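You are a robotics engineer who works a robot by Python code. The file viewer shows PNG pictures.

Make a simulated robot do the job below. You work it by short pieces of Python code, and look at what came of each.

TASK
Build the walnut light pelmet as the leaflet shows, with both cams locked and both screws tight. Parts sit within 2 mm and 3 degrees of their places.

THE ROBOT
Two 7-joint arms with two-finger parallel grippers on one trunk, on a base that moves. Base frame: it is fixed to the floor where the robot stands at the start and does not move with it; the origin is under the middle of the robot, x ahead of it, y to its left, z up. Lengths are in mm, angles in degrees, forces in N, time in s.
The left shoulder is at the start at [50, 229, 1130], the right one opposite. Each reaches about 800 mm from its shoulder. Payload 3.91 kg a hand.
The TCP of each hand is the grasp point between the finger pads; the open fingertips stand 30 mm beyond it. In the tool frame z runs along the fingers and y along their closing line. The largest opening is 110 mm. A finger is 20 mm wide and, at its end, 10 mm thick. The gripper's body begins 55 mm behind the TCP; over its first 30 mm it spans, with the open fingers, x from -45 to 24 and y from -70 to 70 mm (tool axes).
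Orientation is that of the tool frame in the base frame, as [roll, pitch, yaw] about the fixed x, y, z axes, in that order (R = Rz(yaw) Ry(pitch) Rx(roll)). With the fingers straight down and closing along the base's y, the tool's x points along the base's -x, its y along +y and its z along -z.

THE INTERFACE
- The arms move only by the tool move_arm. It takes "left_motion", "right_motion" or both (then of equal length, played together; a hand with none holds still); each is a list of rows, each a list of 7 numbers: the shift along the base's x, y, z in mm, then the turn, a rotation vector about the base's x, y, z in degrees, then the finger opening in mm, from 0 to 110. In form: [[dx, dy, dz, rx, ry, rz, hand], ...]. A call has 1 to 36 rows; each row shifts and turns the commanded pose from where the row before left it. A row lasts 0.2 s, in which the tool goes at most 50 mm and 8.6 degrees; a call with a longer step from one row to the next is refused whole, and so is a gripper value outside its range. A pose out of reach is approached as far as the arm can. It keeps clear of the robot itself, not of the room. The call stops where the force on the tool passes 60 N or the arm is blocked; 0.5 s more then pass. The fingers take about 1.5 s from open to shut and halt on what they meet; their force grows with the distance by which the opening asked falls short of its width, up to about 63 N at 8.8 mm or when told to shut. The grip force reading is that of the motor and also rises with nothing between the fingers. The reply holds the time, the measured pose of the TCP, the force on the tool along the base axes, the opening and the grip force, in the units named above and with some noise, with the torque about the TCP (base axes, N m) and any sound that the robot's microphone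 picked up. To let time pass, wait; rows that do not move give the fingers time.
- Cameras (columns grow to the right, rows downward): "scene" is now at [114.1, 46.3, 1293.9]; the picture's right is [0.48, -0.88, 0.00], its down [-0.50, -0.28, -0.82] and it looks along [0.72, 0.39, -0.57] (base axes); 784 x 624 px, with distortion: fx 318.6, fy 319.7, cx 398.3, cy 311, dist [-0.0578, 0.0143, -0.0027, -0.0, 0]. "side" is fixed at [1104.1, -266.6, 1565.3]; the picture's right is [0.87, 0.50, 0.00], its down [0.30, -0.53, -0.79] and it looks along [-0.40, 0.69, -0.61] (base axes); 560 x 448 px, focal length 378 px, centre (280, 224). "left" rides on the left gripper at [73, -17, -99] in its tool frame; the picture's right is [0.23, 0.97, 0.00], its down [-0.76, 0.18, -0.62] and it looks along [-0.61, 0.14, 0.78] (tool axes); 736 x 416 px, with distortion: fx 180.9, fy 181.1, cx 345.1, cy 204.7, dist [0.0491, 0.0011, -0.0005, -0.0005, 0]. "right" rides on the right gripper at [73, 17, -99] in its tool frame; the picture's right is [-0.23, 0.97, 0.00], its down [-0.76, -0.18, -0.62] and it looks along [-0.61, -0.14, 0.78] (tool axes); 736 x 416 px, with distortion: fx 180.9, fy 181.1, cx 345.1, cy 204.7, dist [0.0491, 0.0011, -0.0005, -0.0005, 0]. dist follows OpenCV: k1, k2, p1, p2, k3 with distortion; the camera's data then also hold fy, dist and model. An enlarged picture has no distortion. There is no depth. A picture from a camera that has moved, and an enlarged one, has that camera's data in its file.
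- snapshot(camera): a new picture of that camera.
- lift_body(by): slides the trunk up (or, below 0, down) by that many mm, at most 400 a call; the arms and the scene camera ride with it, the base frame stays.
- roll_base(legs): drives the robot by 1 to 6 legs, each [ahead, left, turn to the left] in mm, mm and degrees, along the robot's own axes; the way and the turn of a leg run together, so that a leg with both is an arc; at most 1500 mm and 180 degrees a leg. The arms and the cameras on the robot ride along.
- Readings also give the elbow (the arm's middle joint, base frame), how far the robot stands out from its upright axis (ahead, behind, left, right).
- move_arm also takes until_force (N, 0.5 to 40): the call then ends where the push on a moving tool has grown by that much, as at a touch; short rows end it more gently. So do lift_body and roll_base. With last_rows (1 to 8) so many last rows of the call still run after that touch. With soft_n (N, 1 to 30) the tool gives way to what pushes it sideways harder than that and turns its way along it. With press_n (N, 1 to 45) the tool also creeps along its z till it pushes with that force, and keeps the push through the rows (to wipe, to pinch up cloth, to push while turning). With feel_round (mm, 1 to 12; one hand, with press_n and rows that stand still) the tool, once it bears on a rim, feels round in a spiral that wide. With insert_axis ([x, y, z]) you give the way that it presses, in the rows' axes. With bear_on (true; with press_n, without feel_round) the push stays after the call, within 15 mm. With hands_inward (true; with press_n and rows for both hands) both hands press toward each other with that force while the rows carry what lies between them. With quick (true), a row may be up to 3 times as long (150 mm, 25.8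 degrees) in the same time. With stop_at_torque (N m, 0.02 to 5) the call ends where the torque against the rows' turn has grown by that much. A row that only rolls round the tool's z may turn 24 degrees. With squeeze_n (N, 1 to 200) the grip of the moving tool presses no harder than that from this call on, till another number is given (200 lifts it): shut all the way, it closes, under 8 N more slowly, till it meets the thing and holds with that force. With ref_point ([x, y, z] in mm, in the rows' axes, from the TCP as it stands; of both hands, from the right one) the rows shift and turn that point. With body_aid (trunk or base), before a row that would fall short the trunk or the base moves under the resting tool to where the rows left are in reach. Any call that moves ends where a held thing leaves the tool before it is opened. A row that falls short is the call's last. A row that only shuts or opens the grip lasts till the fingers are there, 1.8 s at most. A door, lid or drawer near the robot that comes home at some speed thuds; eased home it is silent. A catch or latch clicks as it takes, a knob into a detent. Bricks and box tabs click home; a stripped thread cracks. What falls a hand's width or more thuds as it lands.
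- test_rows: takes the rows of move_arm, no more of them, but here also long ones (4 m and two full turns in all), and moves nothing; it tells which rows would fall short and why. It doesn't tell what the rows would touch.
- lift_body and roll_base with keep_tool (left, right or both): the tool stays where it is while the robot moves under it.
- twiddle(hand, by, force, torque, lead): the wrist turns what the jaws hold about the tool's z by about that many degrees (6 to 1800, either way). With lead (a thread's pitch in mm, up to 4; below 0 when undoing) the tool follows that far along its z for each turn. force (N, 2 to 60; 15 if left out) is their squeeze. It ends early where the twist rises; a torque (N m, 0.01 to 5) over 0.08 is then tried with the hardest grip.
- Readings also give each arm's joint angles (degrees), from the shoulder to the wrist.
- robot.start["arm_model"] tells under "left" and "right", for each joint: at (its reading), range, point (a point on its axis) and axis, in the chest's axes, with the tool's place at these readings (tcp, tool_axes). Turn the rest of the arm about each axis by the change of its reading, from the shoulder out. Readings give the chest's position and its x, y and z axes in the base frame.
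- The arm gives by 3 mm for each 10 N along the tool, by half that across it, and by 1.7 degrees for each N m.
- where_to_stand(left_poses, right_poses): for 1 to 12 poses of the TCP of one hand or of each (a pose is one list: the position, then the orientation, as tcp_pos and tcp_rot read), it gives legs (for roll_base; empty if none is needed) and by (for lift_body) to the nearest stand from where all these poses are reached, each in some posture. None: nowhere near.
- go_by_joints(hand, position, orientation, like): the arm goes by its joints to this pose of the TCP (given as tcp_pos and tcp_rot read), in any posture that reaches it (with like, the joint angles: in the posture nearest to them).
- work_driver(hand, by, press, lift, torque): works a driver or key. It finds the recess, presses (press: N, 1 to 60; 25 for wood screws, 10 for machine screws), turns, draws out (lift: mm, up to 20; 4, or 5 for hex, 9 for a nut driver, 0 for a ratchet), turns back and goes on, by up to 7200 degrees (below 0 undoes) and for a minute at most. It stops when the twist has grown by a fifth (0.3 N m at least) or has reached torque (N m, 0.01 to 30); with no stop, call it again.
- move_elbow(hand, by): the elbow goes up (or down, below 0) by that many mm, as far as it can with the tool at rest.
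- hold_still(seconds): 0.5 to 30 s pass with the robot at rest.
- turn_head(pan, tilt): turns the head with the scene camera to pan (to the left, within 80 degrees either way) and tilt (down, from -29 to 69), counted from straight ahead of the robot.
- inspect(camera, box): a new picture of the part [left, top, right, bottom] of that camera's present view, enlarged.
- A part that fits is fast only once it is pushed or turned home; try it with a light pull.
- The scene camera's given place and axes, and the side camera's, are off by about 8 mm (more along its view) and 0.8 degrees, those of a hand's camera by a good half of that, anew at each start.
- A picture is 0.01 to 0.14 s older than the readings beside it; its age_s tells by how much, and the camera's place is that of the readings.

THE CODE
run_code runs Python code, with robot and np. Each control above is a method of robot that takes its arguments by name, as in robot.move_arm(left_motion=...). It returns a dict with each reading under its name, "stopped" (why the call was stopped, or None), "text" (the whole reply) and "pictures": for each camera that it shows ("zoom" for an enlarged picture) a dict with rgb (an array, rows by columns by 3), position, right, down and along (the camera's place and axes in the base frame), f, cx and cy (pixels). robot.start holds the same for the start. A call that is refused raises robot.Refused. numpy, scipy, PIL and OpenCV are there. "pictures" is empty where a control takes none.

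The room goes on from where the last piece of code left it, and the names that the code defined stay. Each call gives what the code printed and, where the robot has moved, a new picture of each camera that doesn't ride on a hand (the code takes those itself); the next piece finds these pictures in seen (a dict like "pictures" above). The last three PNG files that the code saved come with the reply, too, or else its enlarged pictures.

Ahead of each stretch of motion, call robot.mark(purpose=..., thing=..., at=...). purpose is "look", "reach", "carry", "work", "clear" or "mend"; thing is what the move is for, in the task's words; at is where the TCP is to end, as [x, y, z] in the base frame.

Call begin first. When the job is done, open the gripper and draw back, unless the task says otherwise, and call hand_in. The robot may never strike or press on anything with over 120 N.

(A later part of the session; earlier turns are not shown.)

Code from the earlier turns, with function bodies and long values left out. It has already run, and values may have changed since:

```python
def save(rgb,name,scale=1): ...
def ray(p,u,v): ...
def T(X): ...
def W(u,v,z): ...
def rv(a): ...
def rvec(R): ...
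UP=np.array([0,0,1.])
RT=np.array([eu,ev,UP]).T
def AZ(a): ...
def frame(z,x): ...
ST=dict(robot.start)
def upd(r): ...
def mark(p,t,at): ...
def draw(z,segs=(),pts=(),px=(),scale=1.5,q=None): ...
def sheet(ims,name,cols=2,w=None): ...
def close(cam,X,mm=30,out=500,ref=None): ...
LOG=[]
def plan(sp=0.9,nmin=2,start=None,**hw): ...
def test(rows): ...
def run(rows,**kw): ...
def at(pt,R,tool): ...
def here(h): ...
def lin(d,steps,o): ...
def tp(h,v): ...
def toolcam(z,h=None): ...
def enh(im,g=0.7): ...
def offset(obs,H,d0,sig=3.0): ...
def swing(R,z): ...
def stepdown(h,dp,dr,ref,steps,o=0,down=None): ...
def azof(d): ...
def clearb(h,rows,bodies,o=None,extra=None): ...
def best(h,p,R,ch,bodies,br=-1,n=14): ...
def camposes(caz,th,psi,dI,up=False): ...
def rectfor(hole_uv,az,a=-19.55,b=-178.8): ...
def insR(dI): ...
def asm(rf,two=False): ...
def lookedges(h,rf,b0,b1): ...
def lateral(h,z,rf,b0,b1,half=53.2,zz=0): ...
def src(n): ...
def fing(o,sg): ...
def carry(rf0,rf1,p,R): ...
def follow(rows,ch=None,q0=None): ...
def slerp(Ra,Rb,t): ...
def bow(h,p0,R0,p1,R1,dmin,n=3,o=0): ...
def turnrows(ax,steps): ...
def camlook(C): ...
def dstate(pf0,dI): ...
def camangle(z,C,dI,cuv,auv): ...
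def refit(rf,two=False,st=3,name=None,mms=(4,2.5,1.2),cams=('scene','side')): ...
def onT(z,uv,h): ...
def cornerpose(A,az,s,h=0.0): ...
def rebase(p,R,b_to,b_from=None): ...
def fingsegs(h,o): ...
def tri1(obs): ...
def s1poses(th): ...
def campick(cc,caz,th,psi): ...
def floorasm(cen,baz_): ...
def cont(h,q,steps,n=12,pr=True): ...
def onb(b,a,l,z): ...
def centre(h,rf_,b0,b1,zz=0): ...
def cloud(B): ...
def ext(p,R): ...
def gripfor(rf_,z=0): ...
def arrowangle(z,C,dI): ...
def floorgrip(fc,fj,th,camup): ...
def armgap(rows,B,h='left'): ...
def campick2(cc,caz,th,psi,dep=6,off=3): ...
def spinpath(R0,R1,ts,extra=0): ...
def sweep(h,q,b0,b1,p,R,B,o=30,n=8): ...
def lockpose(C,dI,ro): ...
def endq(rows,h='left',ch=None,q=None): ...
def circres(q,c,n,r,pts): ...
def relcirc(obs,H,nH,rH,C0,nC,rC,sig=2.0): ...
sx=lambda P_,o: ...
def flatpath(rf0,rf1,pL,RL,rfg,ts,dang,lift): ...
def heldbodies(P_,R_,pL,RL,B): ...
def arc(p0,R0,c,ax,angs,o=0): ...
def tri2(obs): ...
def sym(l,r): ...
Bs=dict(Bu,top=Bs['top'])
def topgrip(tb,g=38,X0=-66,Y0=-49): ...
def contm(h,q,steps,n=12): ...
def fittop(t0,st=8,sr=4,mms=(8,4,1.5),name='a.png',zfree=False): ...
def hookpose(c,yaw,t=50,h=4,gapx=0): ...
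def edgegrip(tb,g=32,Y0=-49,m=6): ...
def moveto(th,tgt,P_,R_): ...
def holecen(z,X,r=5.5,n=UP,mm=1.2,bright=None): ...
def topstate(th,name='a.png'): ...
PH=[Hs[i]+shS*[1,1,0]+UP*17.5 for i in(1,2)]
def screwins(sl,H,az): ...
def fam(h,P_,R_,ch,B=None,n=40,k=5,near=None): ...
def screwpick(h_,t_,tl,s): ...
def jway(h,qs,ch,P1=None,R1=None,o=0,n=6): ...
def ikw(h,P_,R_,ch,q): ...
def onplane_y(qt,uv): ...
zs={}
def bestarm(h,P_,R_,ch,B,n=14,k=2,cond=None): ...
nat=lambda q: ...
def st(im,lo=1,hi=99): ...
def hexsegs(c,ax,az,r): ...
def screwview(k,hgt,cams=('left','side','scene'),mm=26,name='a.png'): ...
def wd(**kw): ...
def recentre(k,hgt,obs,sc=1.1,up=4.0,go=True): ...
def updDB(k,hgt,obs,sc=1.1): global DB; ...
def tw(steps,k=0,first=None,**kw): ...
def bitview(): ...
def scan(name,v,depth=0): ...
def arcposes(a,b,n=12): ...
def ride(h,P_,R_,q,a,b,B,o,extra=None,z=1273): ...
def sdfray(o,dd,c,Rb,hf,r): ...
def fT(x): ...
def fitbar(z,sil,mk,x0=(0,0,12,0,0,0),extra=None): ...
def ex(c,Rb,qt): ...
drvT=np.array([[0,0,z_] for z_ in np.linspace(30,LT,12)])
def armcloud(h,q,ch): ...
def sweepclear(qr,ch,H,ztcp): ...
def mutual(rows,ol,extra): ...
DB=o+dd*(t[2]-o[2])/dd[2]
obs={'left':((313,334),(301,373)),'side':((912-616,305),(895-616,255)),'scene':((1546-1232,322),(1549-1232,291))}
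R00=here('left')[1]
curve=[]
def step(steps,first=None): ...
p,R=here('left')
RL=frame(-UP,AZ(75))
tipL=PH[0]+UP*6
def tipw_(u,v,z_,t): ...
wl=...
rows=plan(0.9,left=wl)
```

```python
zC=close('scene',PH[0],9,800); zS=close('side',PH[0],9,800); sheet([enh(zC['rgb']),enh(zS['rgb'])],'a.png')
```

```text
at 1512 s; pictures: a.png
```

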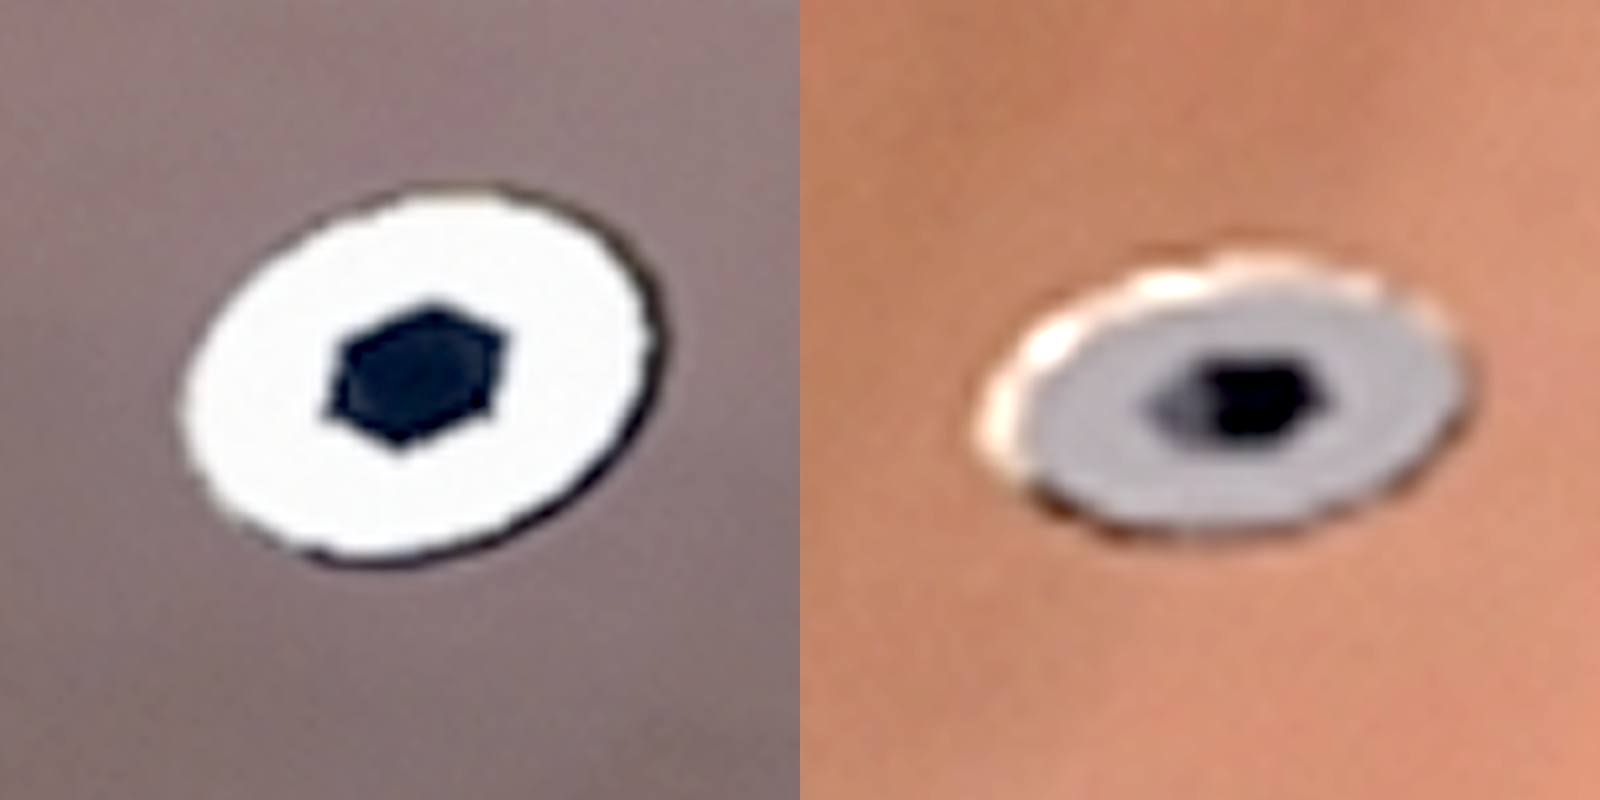

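```python
def hexaz(z,pts,h=124.6):
    X=np.array([onT(z,uv,h) for uv in pts]); c=X.mean(0); az=np.array([azof(x-c) for x in X]); a=np.degrees(np.angle(np.exp(1j*np.radians(az*6)).mean()))/6; print('centre',T(c),'corner az',a.round(1),'r',np.linalg.norm(X-c,axis=1).mean().round(2)); return c,a
cL,aL=hexaz(zC,[(437,299),(514,335),(493,417),(398,458),(319,418),(341,339)])
XL,e=tri2([(zC,(417,378)),(zS,(437,404))]); print(T(XL),e)
zC1=close('scene',PH[1],9,800); save(enh(zC1['rgb']),'b.png')
ax=aL+60*round((75-aL)/60); print(ax, azof(R[:,0]))
RL=frame(-UP,AZ(ax)); tipL=XL+UP*6
wl=[(p+UP*32,R,0),tipw_(110,180,175,0.2),tipw_(150,300,178,0.5),tipw_(125,420,168,0.85),tipw_(76,463,148,1),(at(tipL,RL,DB),RL,0)]
rows=plan(0.85,left=wl); print(np.round(rows['left'][:4],1)); t=test(rows)
mark('reach','left screw',at(tipL,RL,DB))
r=run(rows)
for cam in ['left','side','scene']: zs[cam]=close(cam,PH[0]+UP*3,14,560)
sheet([draw(zs[c],scale=1.1) for c in ['left','side','scene']],'a.png',3)
```

```text
centre [ 74.68 465.56 124.6 ] corner az 9.0 r 2.26
[ 74.88 465.75 124.41] [0.09, 0.09]
68.97649199104318 -4.067297743512364
[[ 0.   0.   7.5  0.   0.   0.   0. ]
 [ 0.4  3.5 21.7  0.  -0.   0.6  0. ]
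 [ 3.8 34.3 12.9  0.1 -0.   6.3  0. ]
 [ 3.  36.4  8.1  0.1 -0.   6.7  0. ]]
test(15 rows): every row is in reach
  left T [ 75.83 463.87 259.93] read-cam [-0.82 -1.38 -0.37] F [ 0.24 -0.2  -0.7 ] M [-0.    0.04  0.03] open 75.3 grip 62.7 q [77.3, 63.6, -74.1, 115.2, 87.3, -96.6, -55.8]
  t 1515.8 stopped None chest z 1285.8 ['right_still pressing with: 25', "left joints allow a turn about the tool's z of: [110.0, -220.0]", 'stops so far: 3']
at 1516 s; pictures: scene, side, b.png, a.png
```

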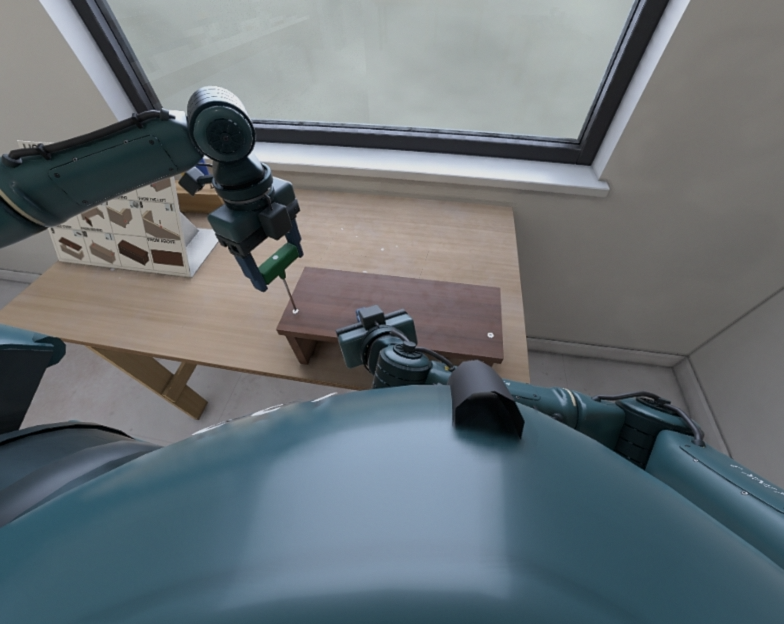

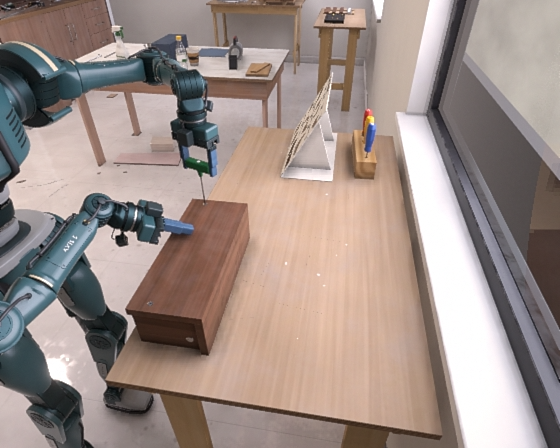

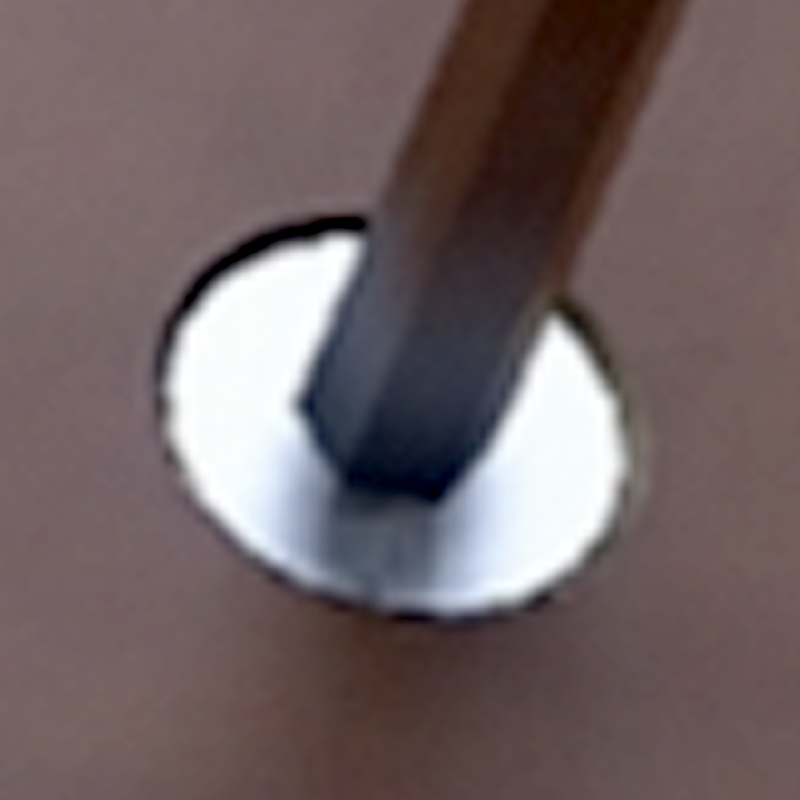

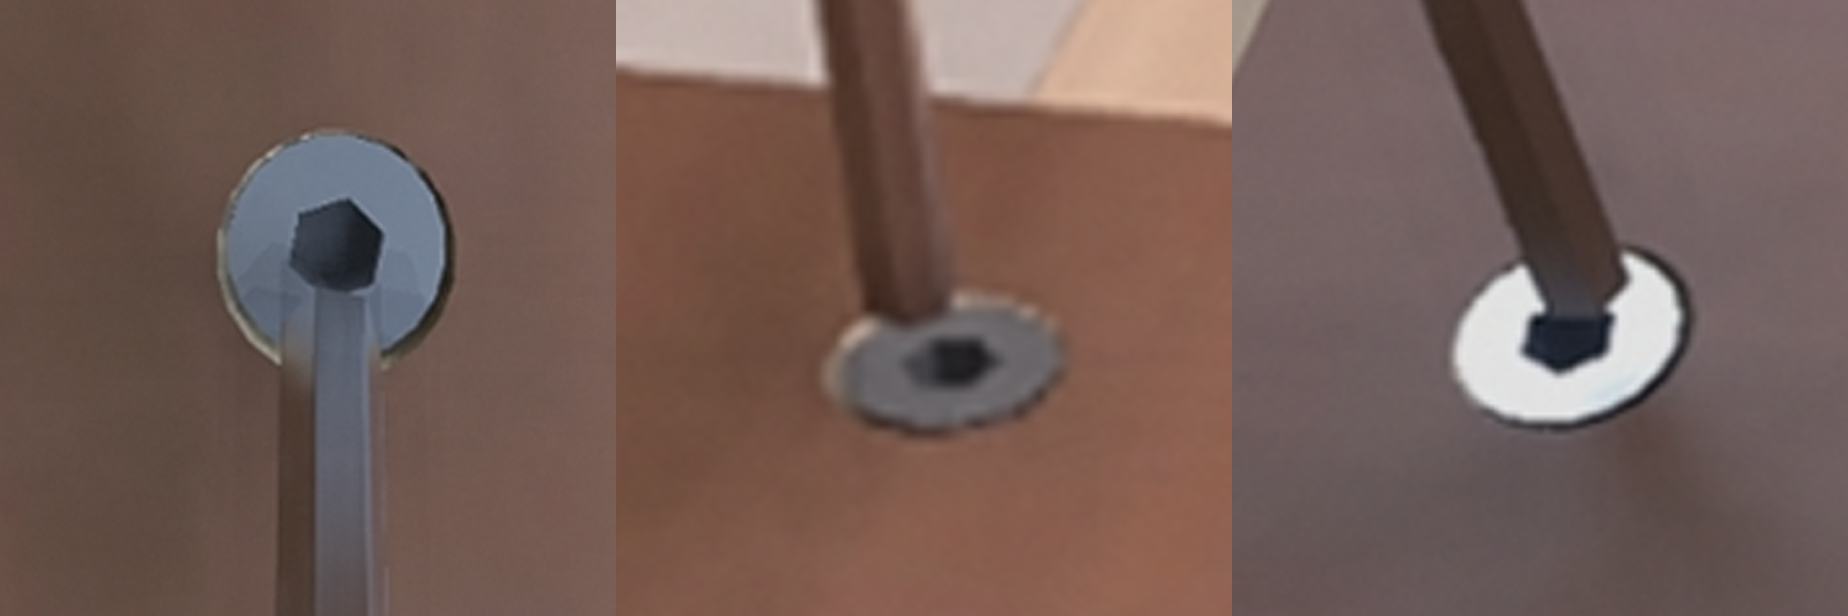

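```python
KK=0; PH[0]=W(74.85,465.7,124.5)
k=1.1; tip=tp('left',DB); p,R=here('left')
d=offset([(zs['left'],(337/k,247/k),(330/k,333/k)),(zs['side'],(334/k,362/k),(293/k,306/k)),(zs['scene'],(338/k,338/k),(345/k,281/k))],PH[0],PH[0]-tip)
o,dd=ray(toolcam(zs['left']),330/k,333/k); DB=o+dd*(129.2-o[2])/dd[2]; print(DB); tip=tp('left',DB)
Rn=rv(UP*29)@swing(R,-UP); rows=plan(0.9,nmin=4,left=[(at(tip+d+UP*3.5,Rn,DB),Rn,0)])
r=run(rows)
for cam in ['left','side','scene']: zs[cam]=close(cam,PH[0]+UP*2,10,560)
sheet([draw(zs[c],scale=1.1) for c in ['left','side','scene']],'a.png',3)
```

```text
offset [ 0.53  2.18 -4.94] prior [ 0.03  0.84 -6.22] res [ 0.29 -0.51  0.33 -1.77  1.45  1.3  -0.    0.48  0.43]
[  1.84  -0.94 129.2 ]
  left T [ 76.01 467.95 258.29] read-cam [-1.61 -2.34 -1.24] F [0.36 0.93 0.1 ] M [-0.02  0.01 -0.01] open 75.3 grip 62.5 q [76.1, 64.1, -72.9, 115.6, 86.5, -96.7, -27.3]
  t 1517.5 stopped None chest z 1285.8 ['right_still pressing with: 25', "left joints allow a turn about the tool's z of: [140.0, -200.0]", 'stops so far: 3']
at 1518 s; pictures: scene, side, a.png
```

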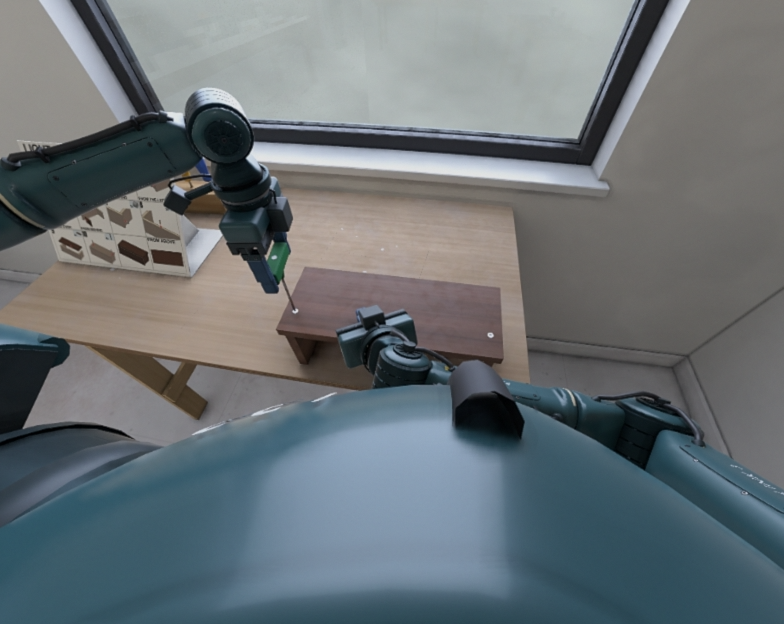

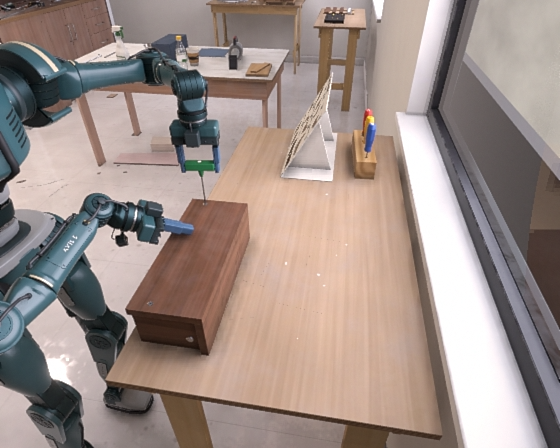

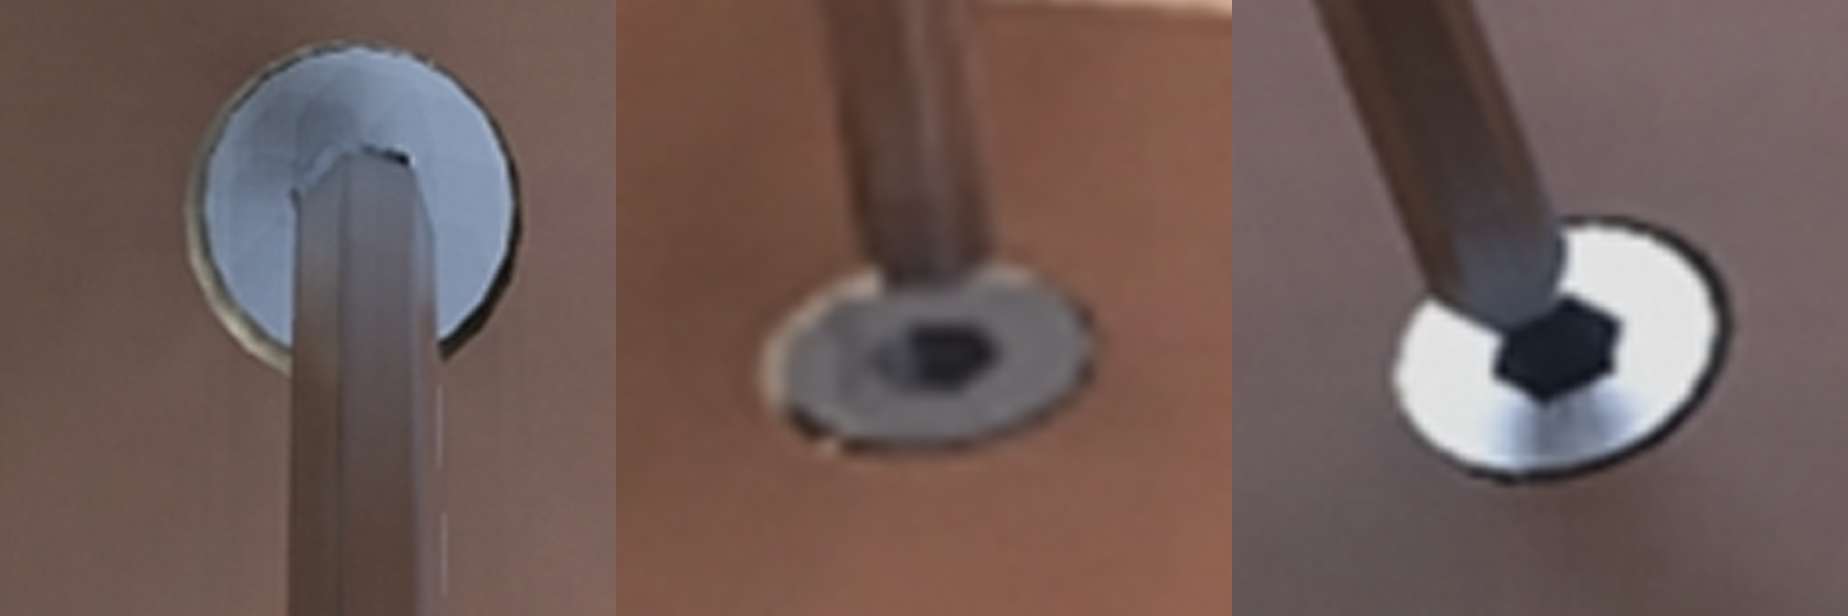

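```python
tip=tp('left',DB); p,R=here('left'); pA=p.copy()
d=offset([(zs['left'],(358/k,208/k),(365/k,222/k)),(zs['side'],(320/k,355/k),(312/k,252/k)),(zs['scene'],(326/k,347/k),(265/k,270/k))],PH[0],-UP*3.5)
mark('work','left screw',p-UP*6)
rows=stepdown('left',d,np.zeros(3),p,[0.5,1,1,1,1,1,1,1,1],o=0)
r=run(rows,until_force=7)
for cam in ['left','side','scene']: zs[cam]=close(cam,PH[0]+UP*2,10,560)
sheet([draw(zs[c],scale=1.1) for c in ['left','side','scene']],'a.png',3)
```

```text
offset [ 0.02 -0.8  -3.76] prior [ 0.   0.  -3.5] res [ 0.28 -0.37  0.14 -1.05  1.06  0.69  0.1  -0.25 -0.09]
  left T [ 76.11 465.27 251.41] read-cam [-0.79 -1.73  0.24] F [0.23 0.88 5.2 ] M [ 0.14 -0.01 -0.01] open 75.3 grip 62.9 q [75.4, 63.8, -73.3, 115.8, 85.3, -96.2, -26.9]
  t 1519.8 stopped None chest z 1285.8 ['right_still pressing with: 25', "left joints allow a turn about the tool's z of: [140.0, -200.0]", 'stops so far: 3']
at 1520 s; pictures: scene, side, a.png
```

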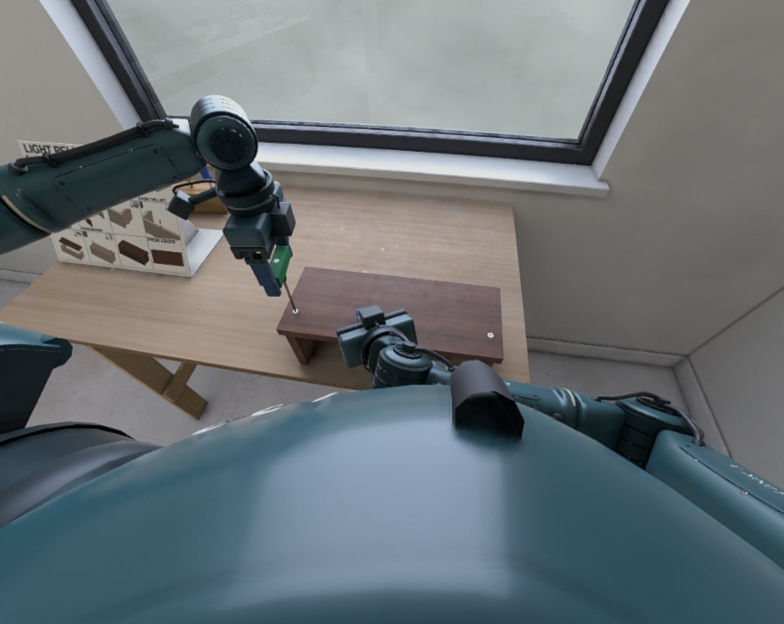

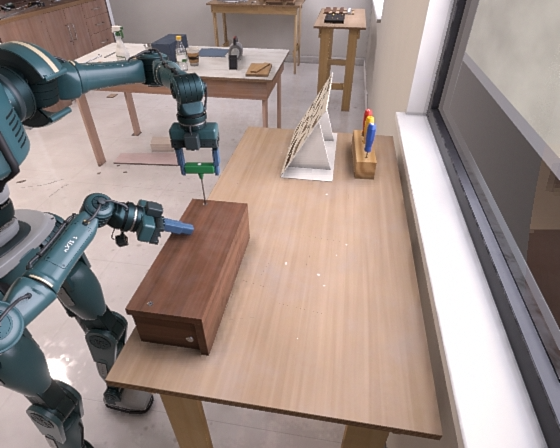

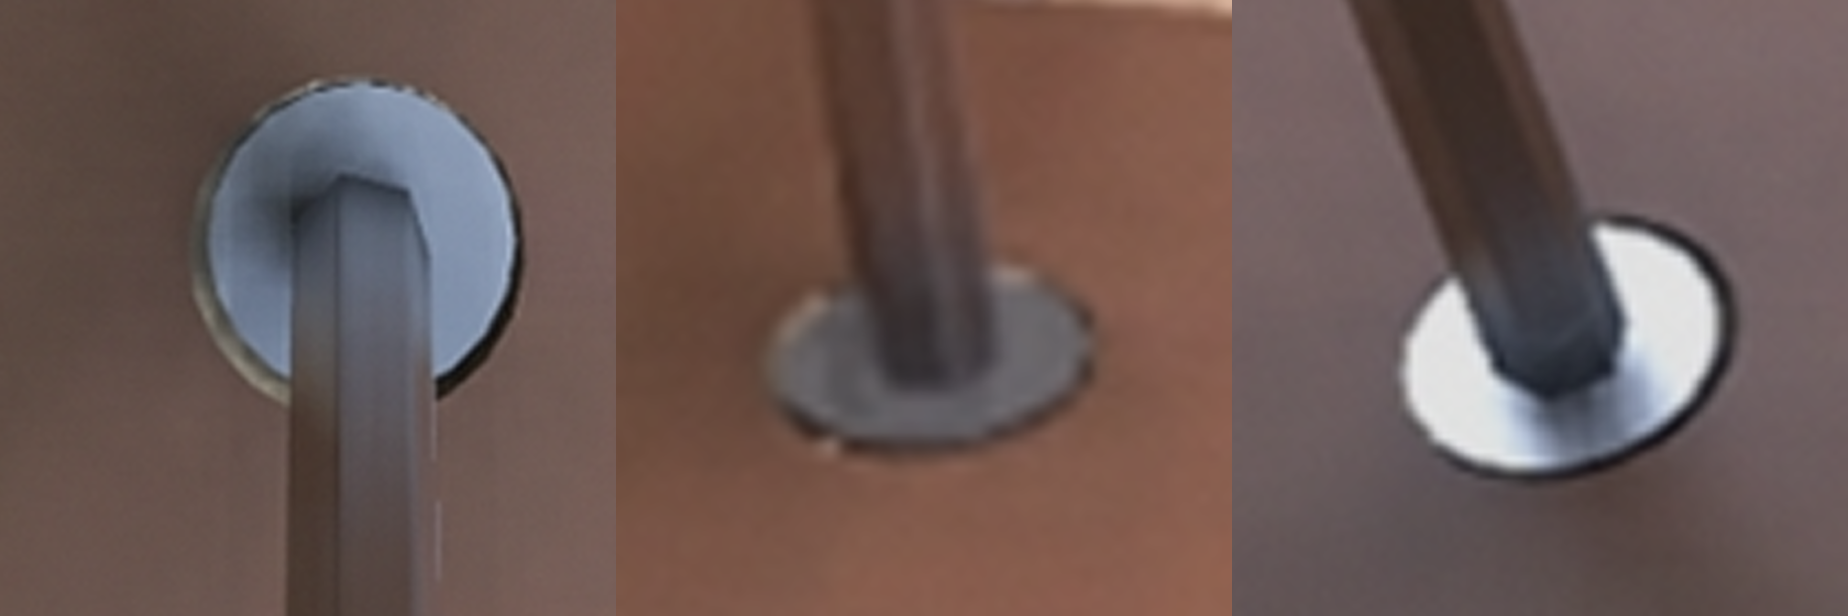

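```python
R00=here('left')[1]; curve=[]; ims=[]
def pic(): ims.append(enh(close('scene',PH[0],7,450)['rgb']))
pic(); step([3,3,2],first=-UP*2.5); pic()
n=0
while curve[-1][1]<2.45 and n<3:
    step([1.5,1.5]); pic(); n+=1
sheet(ims,'a.png',4)
```

```text
angle 3.1 twist 2.24 F [-0.16 -0.69  9.7 ] open 75.3 q7 -30.1 Fr [ 0.   0.1 24.3] None []
angle 5.9 twist 2.48 F [-0.71 -1.01 11.1 ] open 75.3 q7 -33.4 Fr [ 0.7  0.9 23.9] None []
at 1522 s; pictures: scene, side, a.png
```

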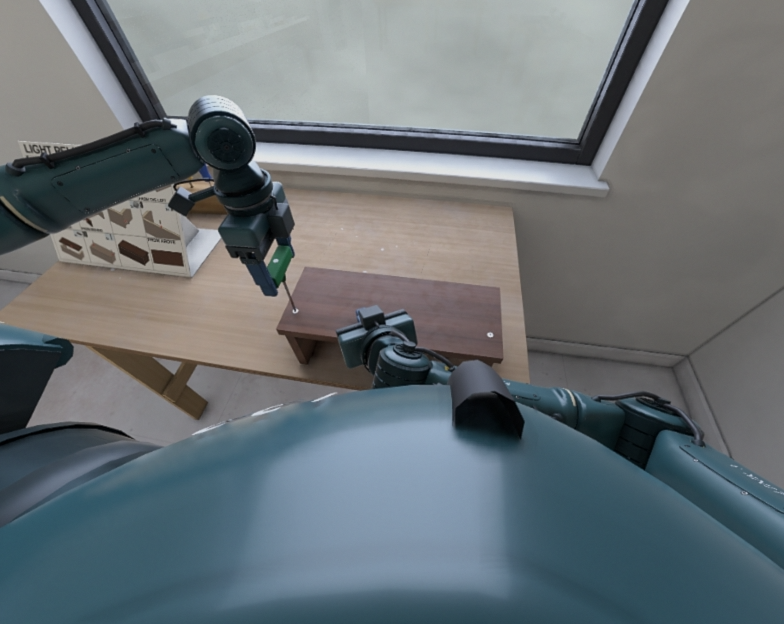

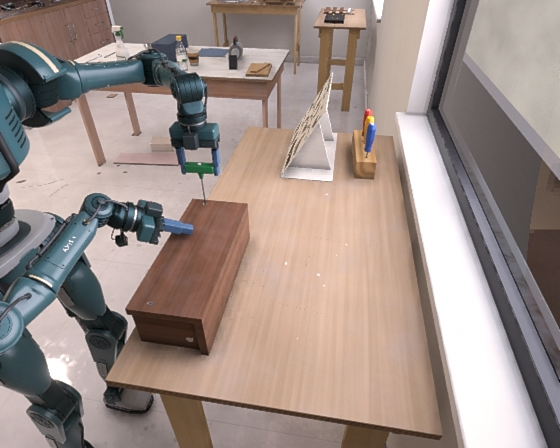

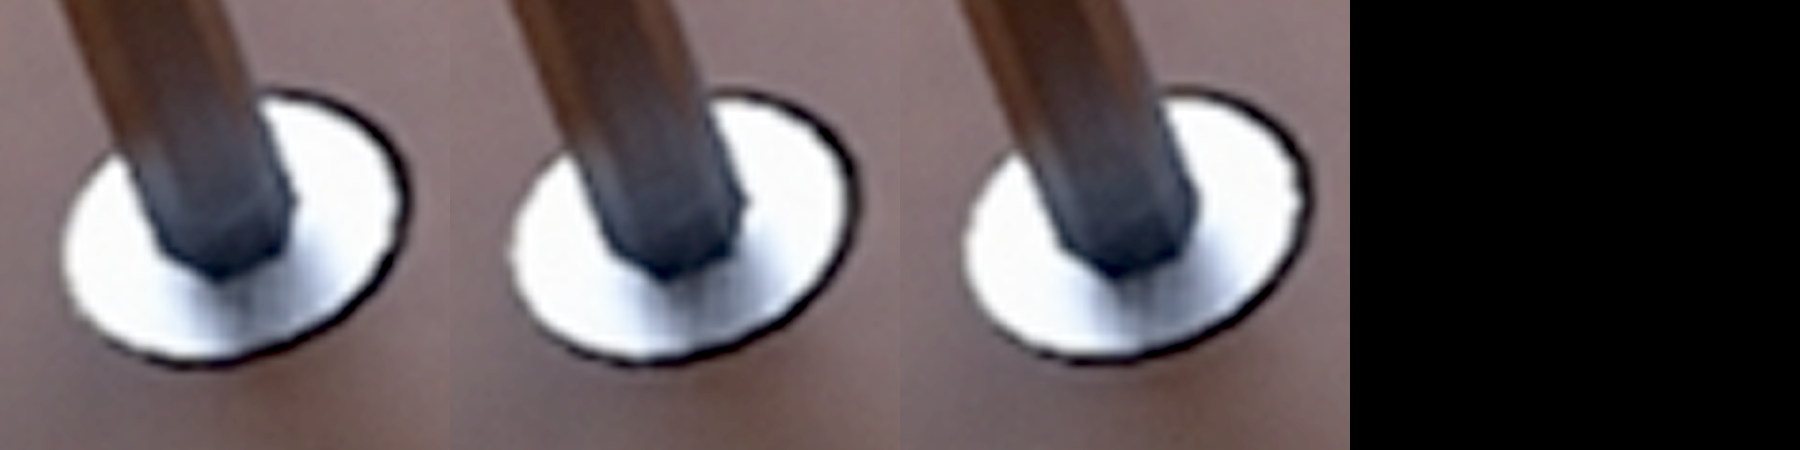

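```python
step([1.5,1.5]); pic()
if curve[-1][1]<2.65: step([2,2]); pic()
sheet(ims,'a.png',4)
```

```text
angle 8.5 twist 2.58 F [-0.8  -0.12 10.9 ] open 75.3 q7 -36.1 Fr [-0.4  0.7 24.4] None []
angle 12.2 twist 2.83 F [-0.91 -0.4   8.5 ] open 75.3 q7 -39.5 Fr [-1.1  0.5 24. ] None []
at 1524 s; pictures: scene, side, a.png
```

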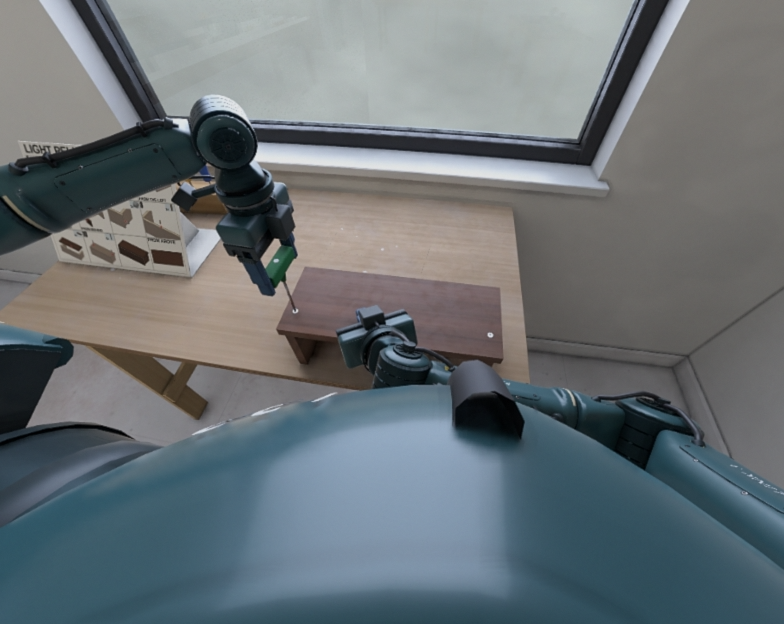

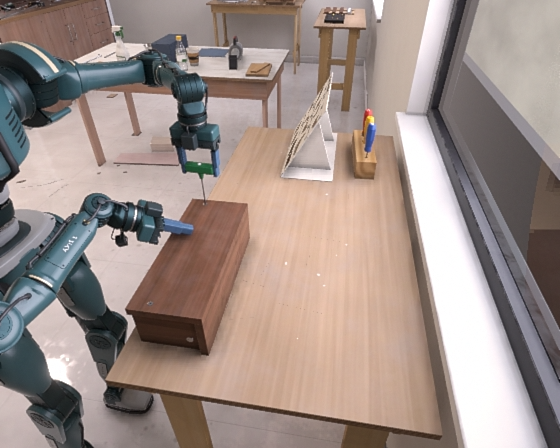

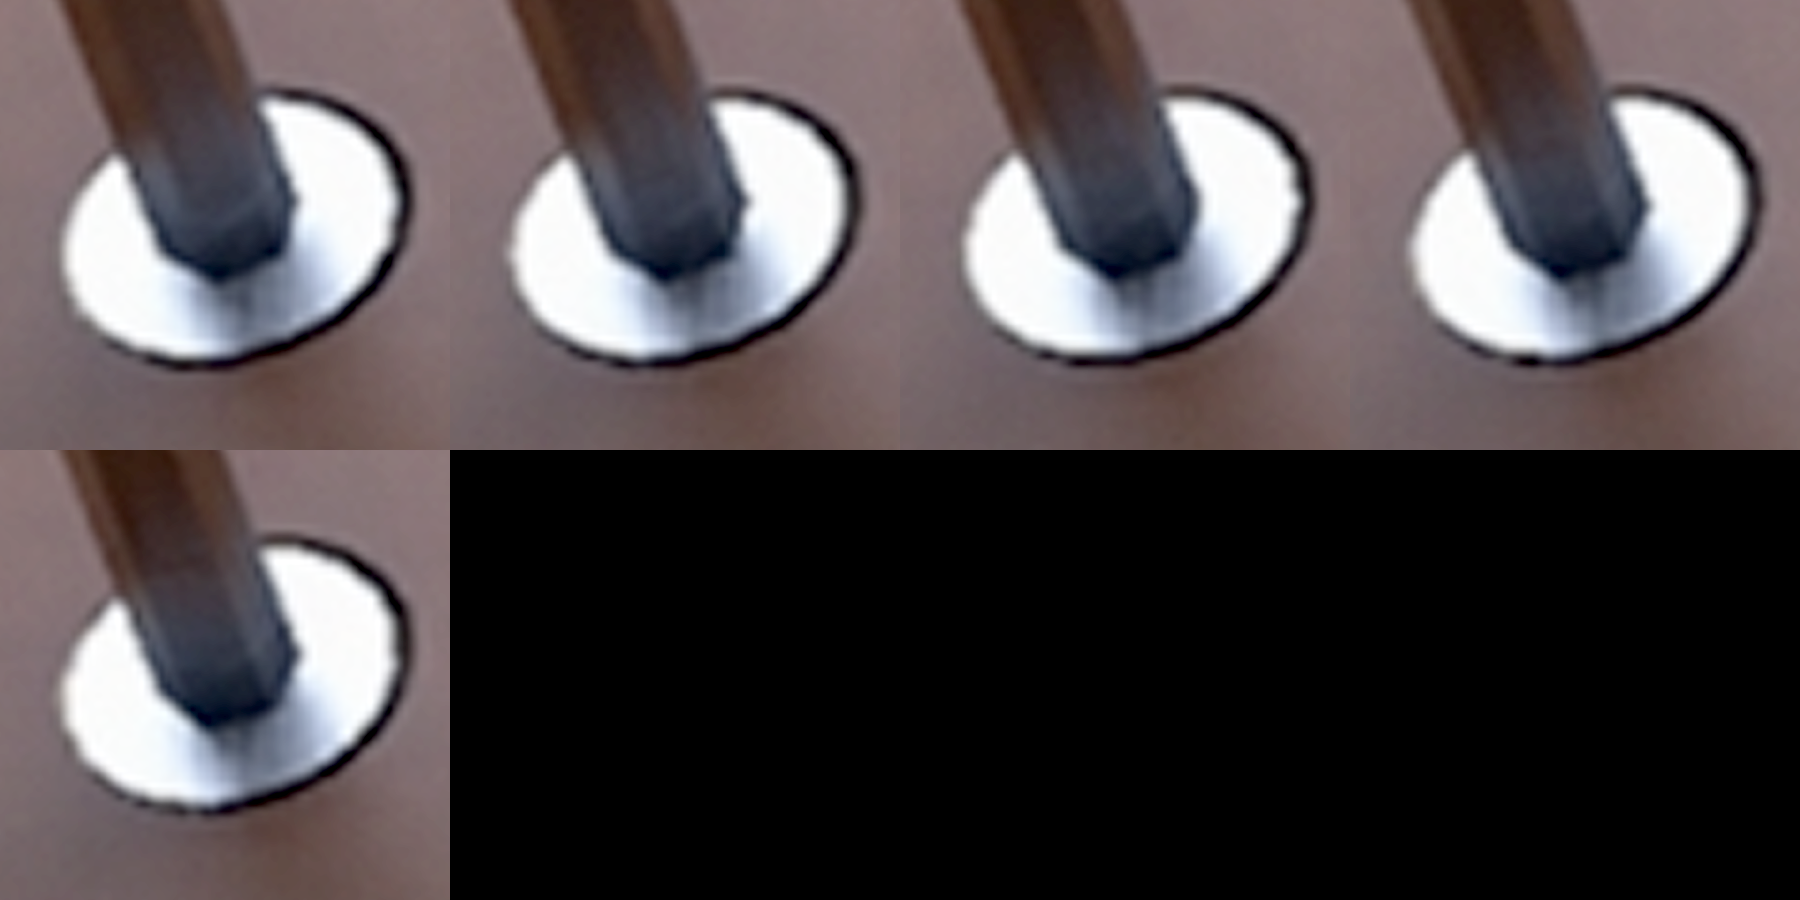

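```python
step([2,2]); pic()
if 2.9<curve[-1][1]<3.15: step([1.5,1.5]); pic()
sheet(ims[-3:],'a.png',3); print(curve)
```

```text
angle 15.6 twist 3.05 F [-0.32 -0.84  7.6 ] open 75.3 q7 -42.6 Fr [-0.8  0.4 24.4] None []
angle 18.7 twist 3.13 F [-0.67 -0.06 10.3 ] open 75.3 q7 -46.2 Fr [ 0.5  0.8 24.3] None []
[(np.float64(3.1), 2.24), (np.float64(5.9), 2.48), (np.float64(8.5), 2.58), (np.float64(12.2), 2.83), (np.float64(15.6), 3.05), (np.float64(18.7), 3.13)]
at 1525 s; pictures: scene, side, a.png
```

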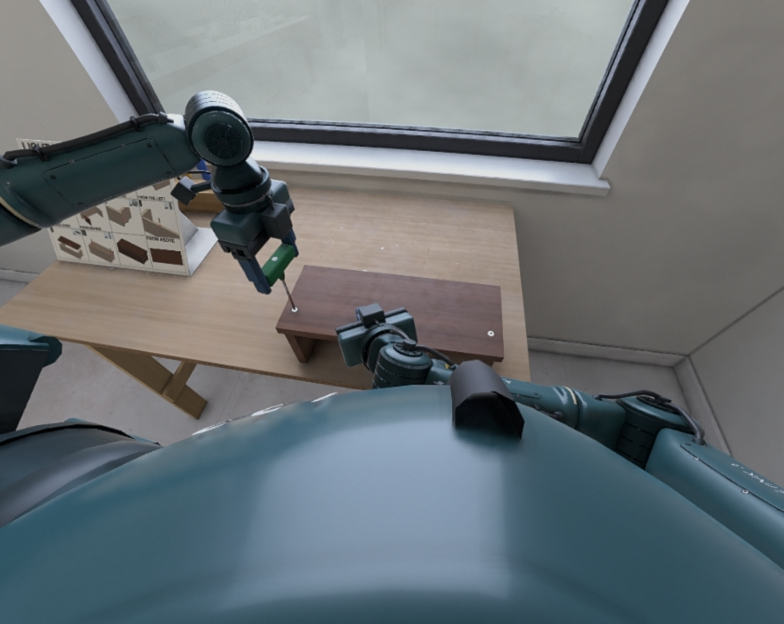

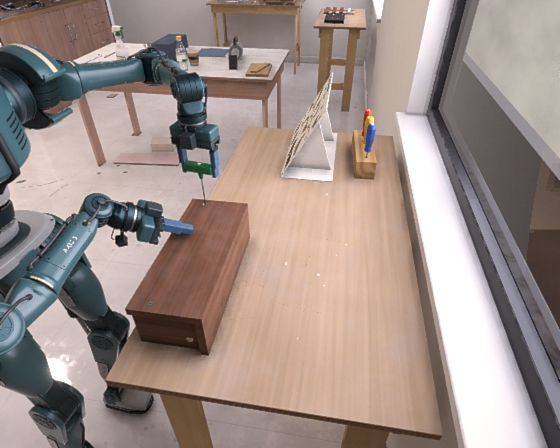

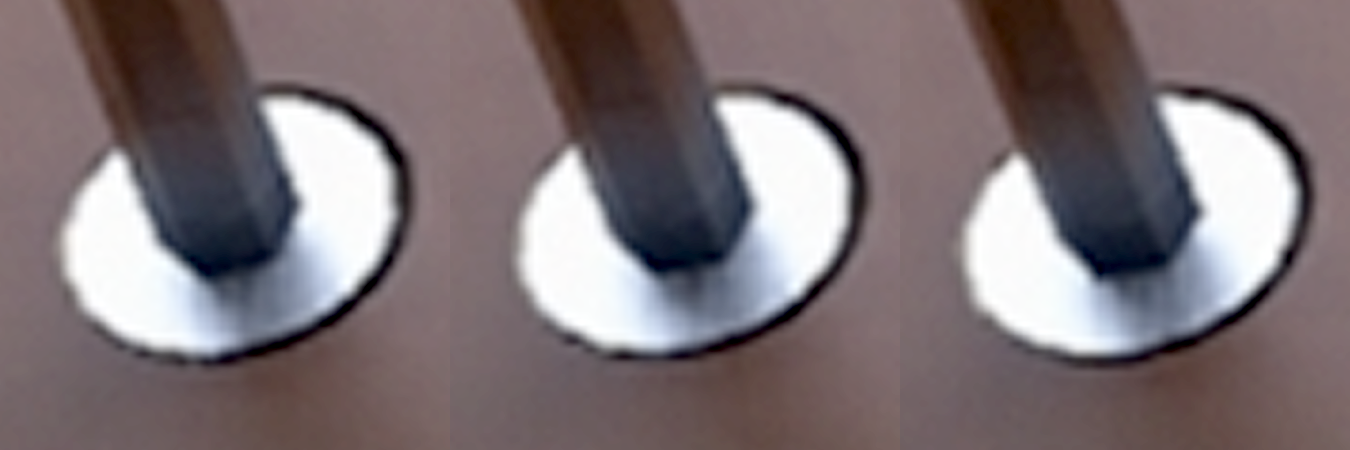

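```python
step([-4,-4,-3.5],first=UP*2.5)
p,R=here('left'); RL=frame(-UP,AZ(55.9))
wl=[(p+UP*32,R,0),tipw_(125,420,172,0.15),tipw_(150,300,178,0.5),tipw_(110,180,170,0.85),tipw_(76,112,148,1),(at(PH[1]+UP*4.5,RL,DB),RL,0)]
rows=plan(0.85,left=wl); t=test(rows); clearb('left',rows,Bs,76,drvT); mutual(rows,76,drvT); print(np.round(rows['left'][:3],1))
if abs(curve[-1][1])<0.5 and 'every row' in t:
    mark('reach','right screw',wl[-1][0]); r=run(rows)
    for cam in ['left','side','scene']: zs[cam]=close(cam,PH[1]+UP*2,10,560)
    sheet([draw(zs[c],scale=1.1) for c in ['left','side','scene']],'a.png',3)
```

```text
angle 13.3 twist 0.02 F [1.75 1.47 3.1 ] open 75.3 q7 -40.1 Fr [-0.1  0.4 24.6] None []
test(15 rows): every row is in reach
s1 s22 t36 t44 t47 t49 t50 t49 t47 t45 t40 s30 s2 s-4 s-2
mutual [110, 110, 93, 80, 69, 61, 67, 75, 75, 78, 78, 84, 78, 71, 69]
[[  0.    0.    7.1   0.    0.    0.    0. ]
 [  2.6  -1.   20.9  -0.    0.   -0.2   0. ]
 [ 29.9 -12.1  13.4  -0.    0.   -2.1   0. ]]
  left T [ 73.27 105.83 255.88] read-cam [-1.47 -1.98 -0.93] F [ 0.32  0.84 -1.1 ] M [ 0.02 -0.01  0.  ] open 75.3 grip 62.7 q [82.7, 0.6, -81.2, 81.6, 81.8, -97.5, -40.0]
  t 1529.8 stopped None chest z 1286.0 ['right_still pressing with: 25', "left joints allow a turn about the tool's z of: [130.0, -210.0]", 'stops so far: 3']
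at 1530 s; pictures: scene, side, a.png
```

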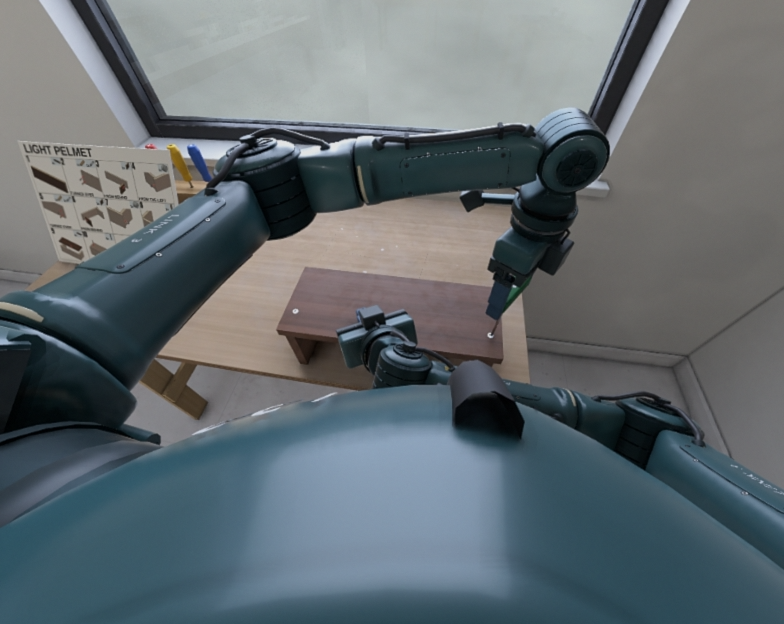

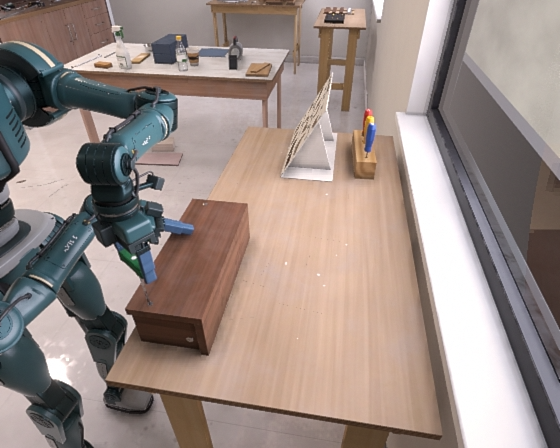

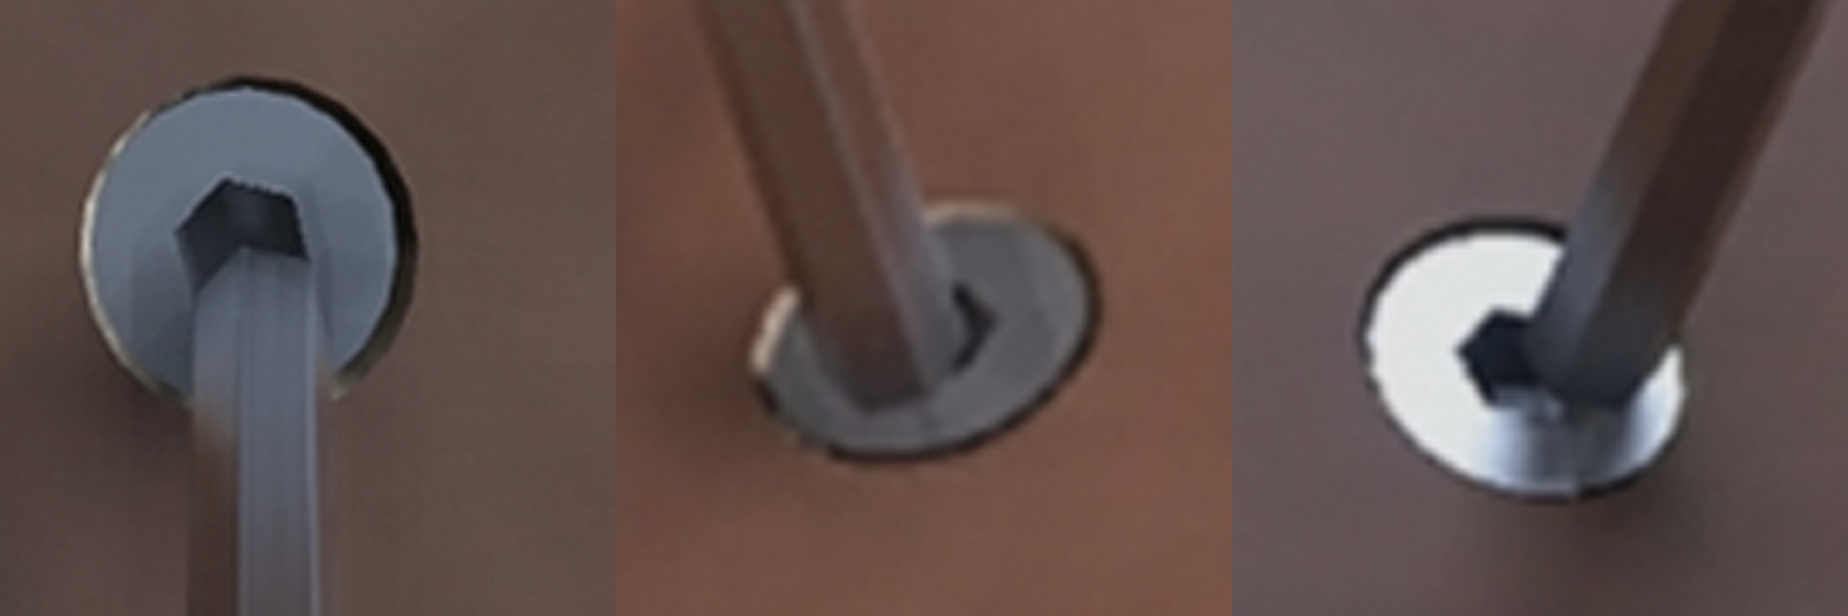

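```python
Bs['scr1']=dict(o=PH[1],R=RT,lo=np.array([-5,-5,0.]),hi=np.array([5,5,0.5])); KK=1
k=1.1; p,R=here('left')
d=offset([(zs['left'],(243/k,244/k),(256/k,311/k)),(zs['side'],(313/k,329/k),(273/k,356/k)),(zs['scene'],(291/k,358/k),(358/k,355/k))],PH[1],PH[1]-tp('left',DB))
mark('work','right screw',p-UP*4)
lat=d-UP*(d@UP); rows={'left':np.vstack([np.r_[lat*0.5+UP*0.3,0,0,0,0],np.r_[lat*0.5,0,0,0,0],np.zeros(7),lin(-UP,[0.8,1,1,1,1,1,1],0)])}
r=run(rows,until_force=7)
for cam in ['left','side','scene']: zs[cam]=close(cam,PH[1]+UP*2,10,560)
sheet([draw(zs[c],scale=1.1) for c in ['left','side','scene']],'a.png',3)
```

```text
offset [ 0.26  1.92 -0.92] prior [ 1.52 -0.41 -2.18] res [ 0.06  0.25  0.23 -0.21 -0.08  0.23 -0.67  0.57  0.42]
  left T [ 74.31 108.13 249.72] read-cam [-0.55 -1.18  2.04] F [-1.22 -0.38  3.2 ] M [-0.    0.11 -0.02] open 75.3 grip 62.8 q [82.2, 1.0, -81.3, 81.7, 81.6, -97.2, -40.3]
  t 1532.0 stopped None chest z 1286.0 ['right_still pressing with: 25', "left joints allow a turn about the tool's z of: [130.0, -220.0]", 'stops so far: 3']
at 1532 s; pictures: scene, side, a.png
```

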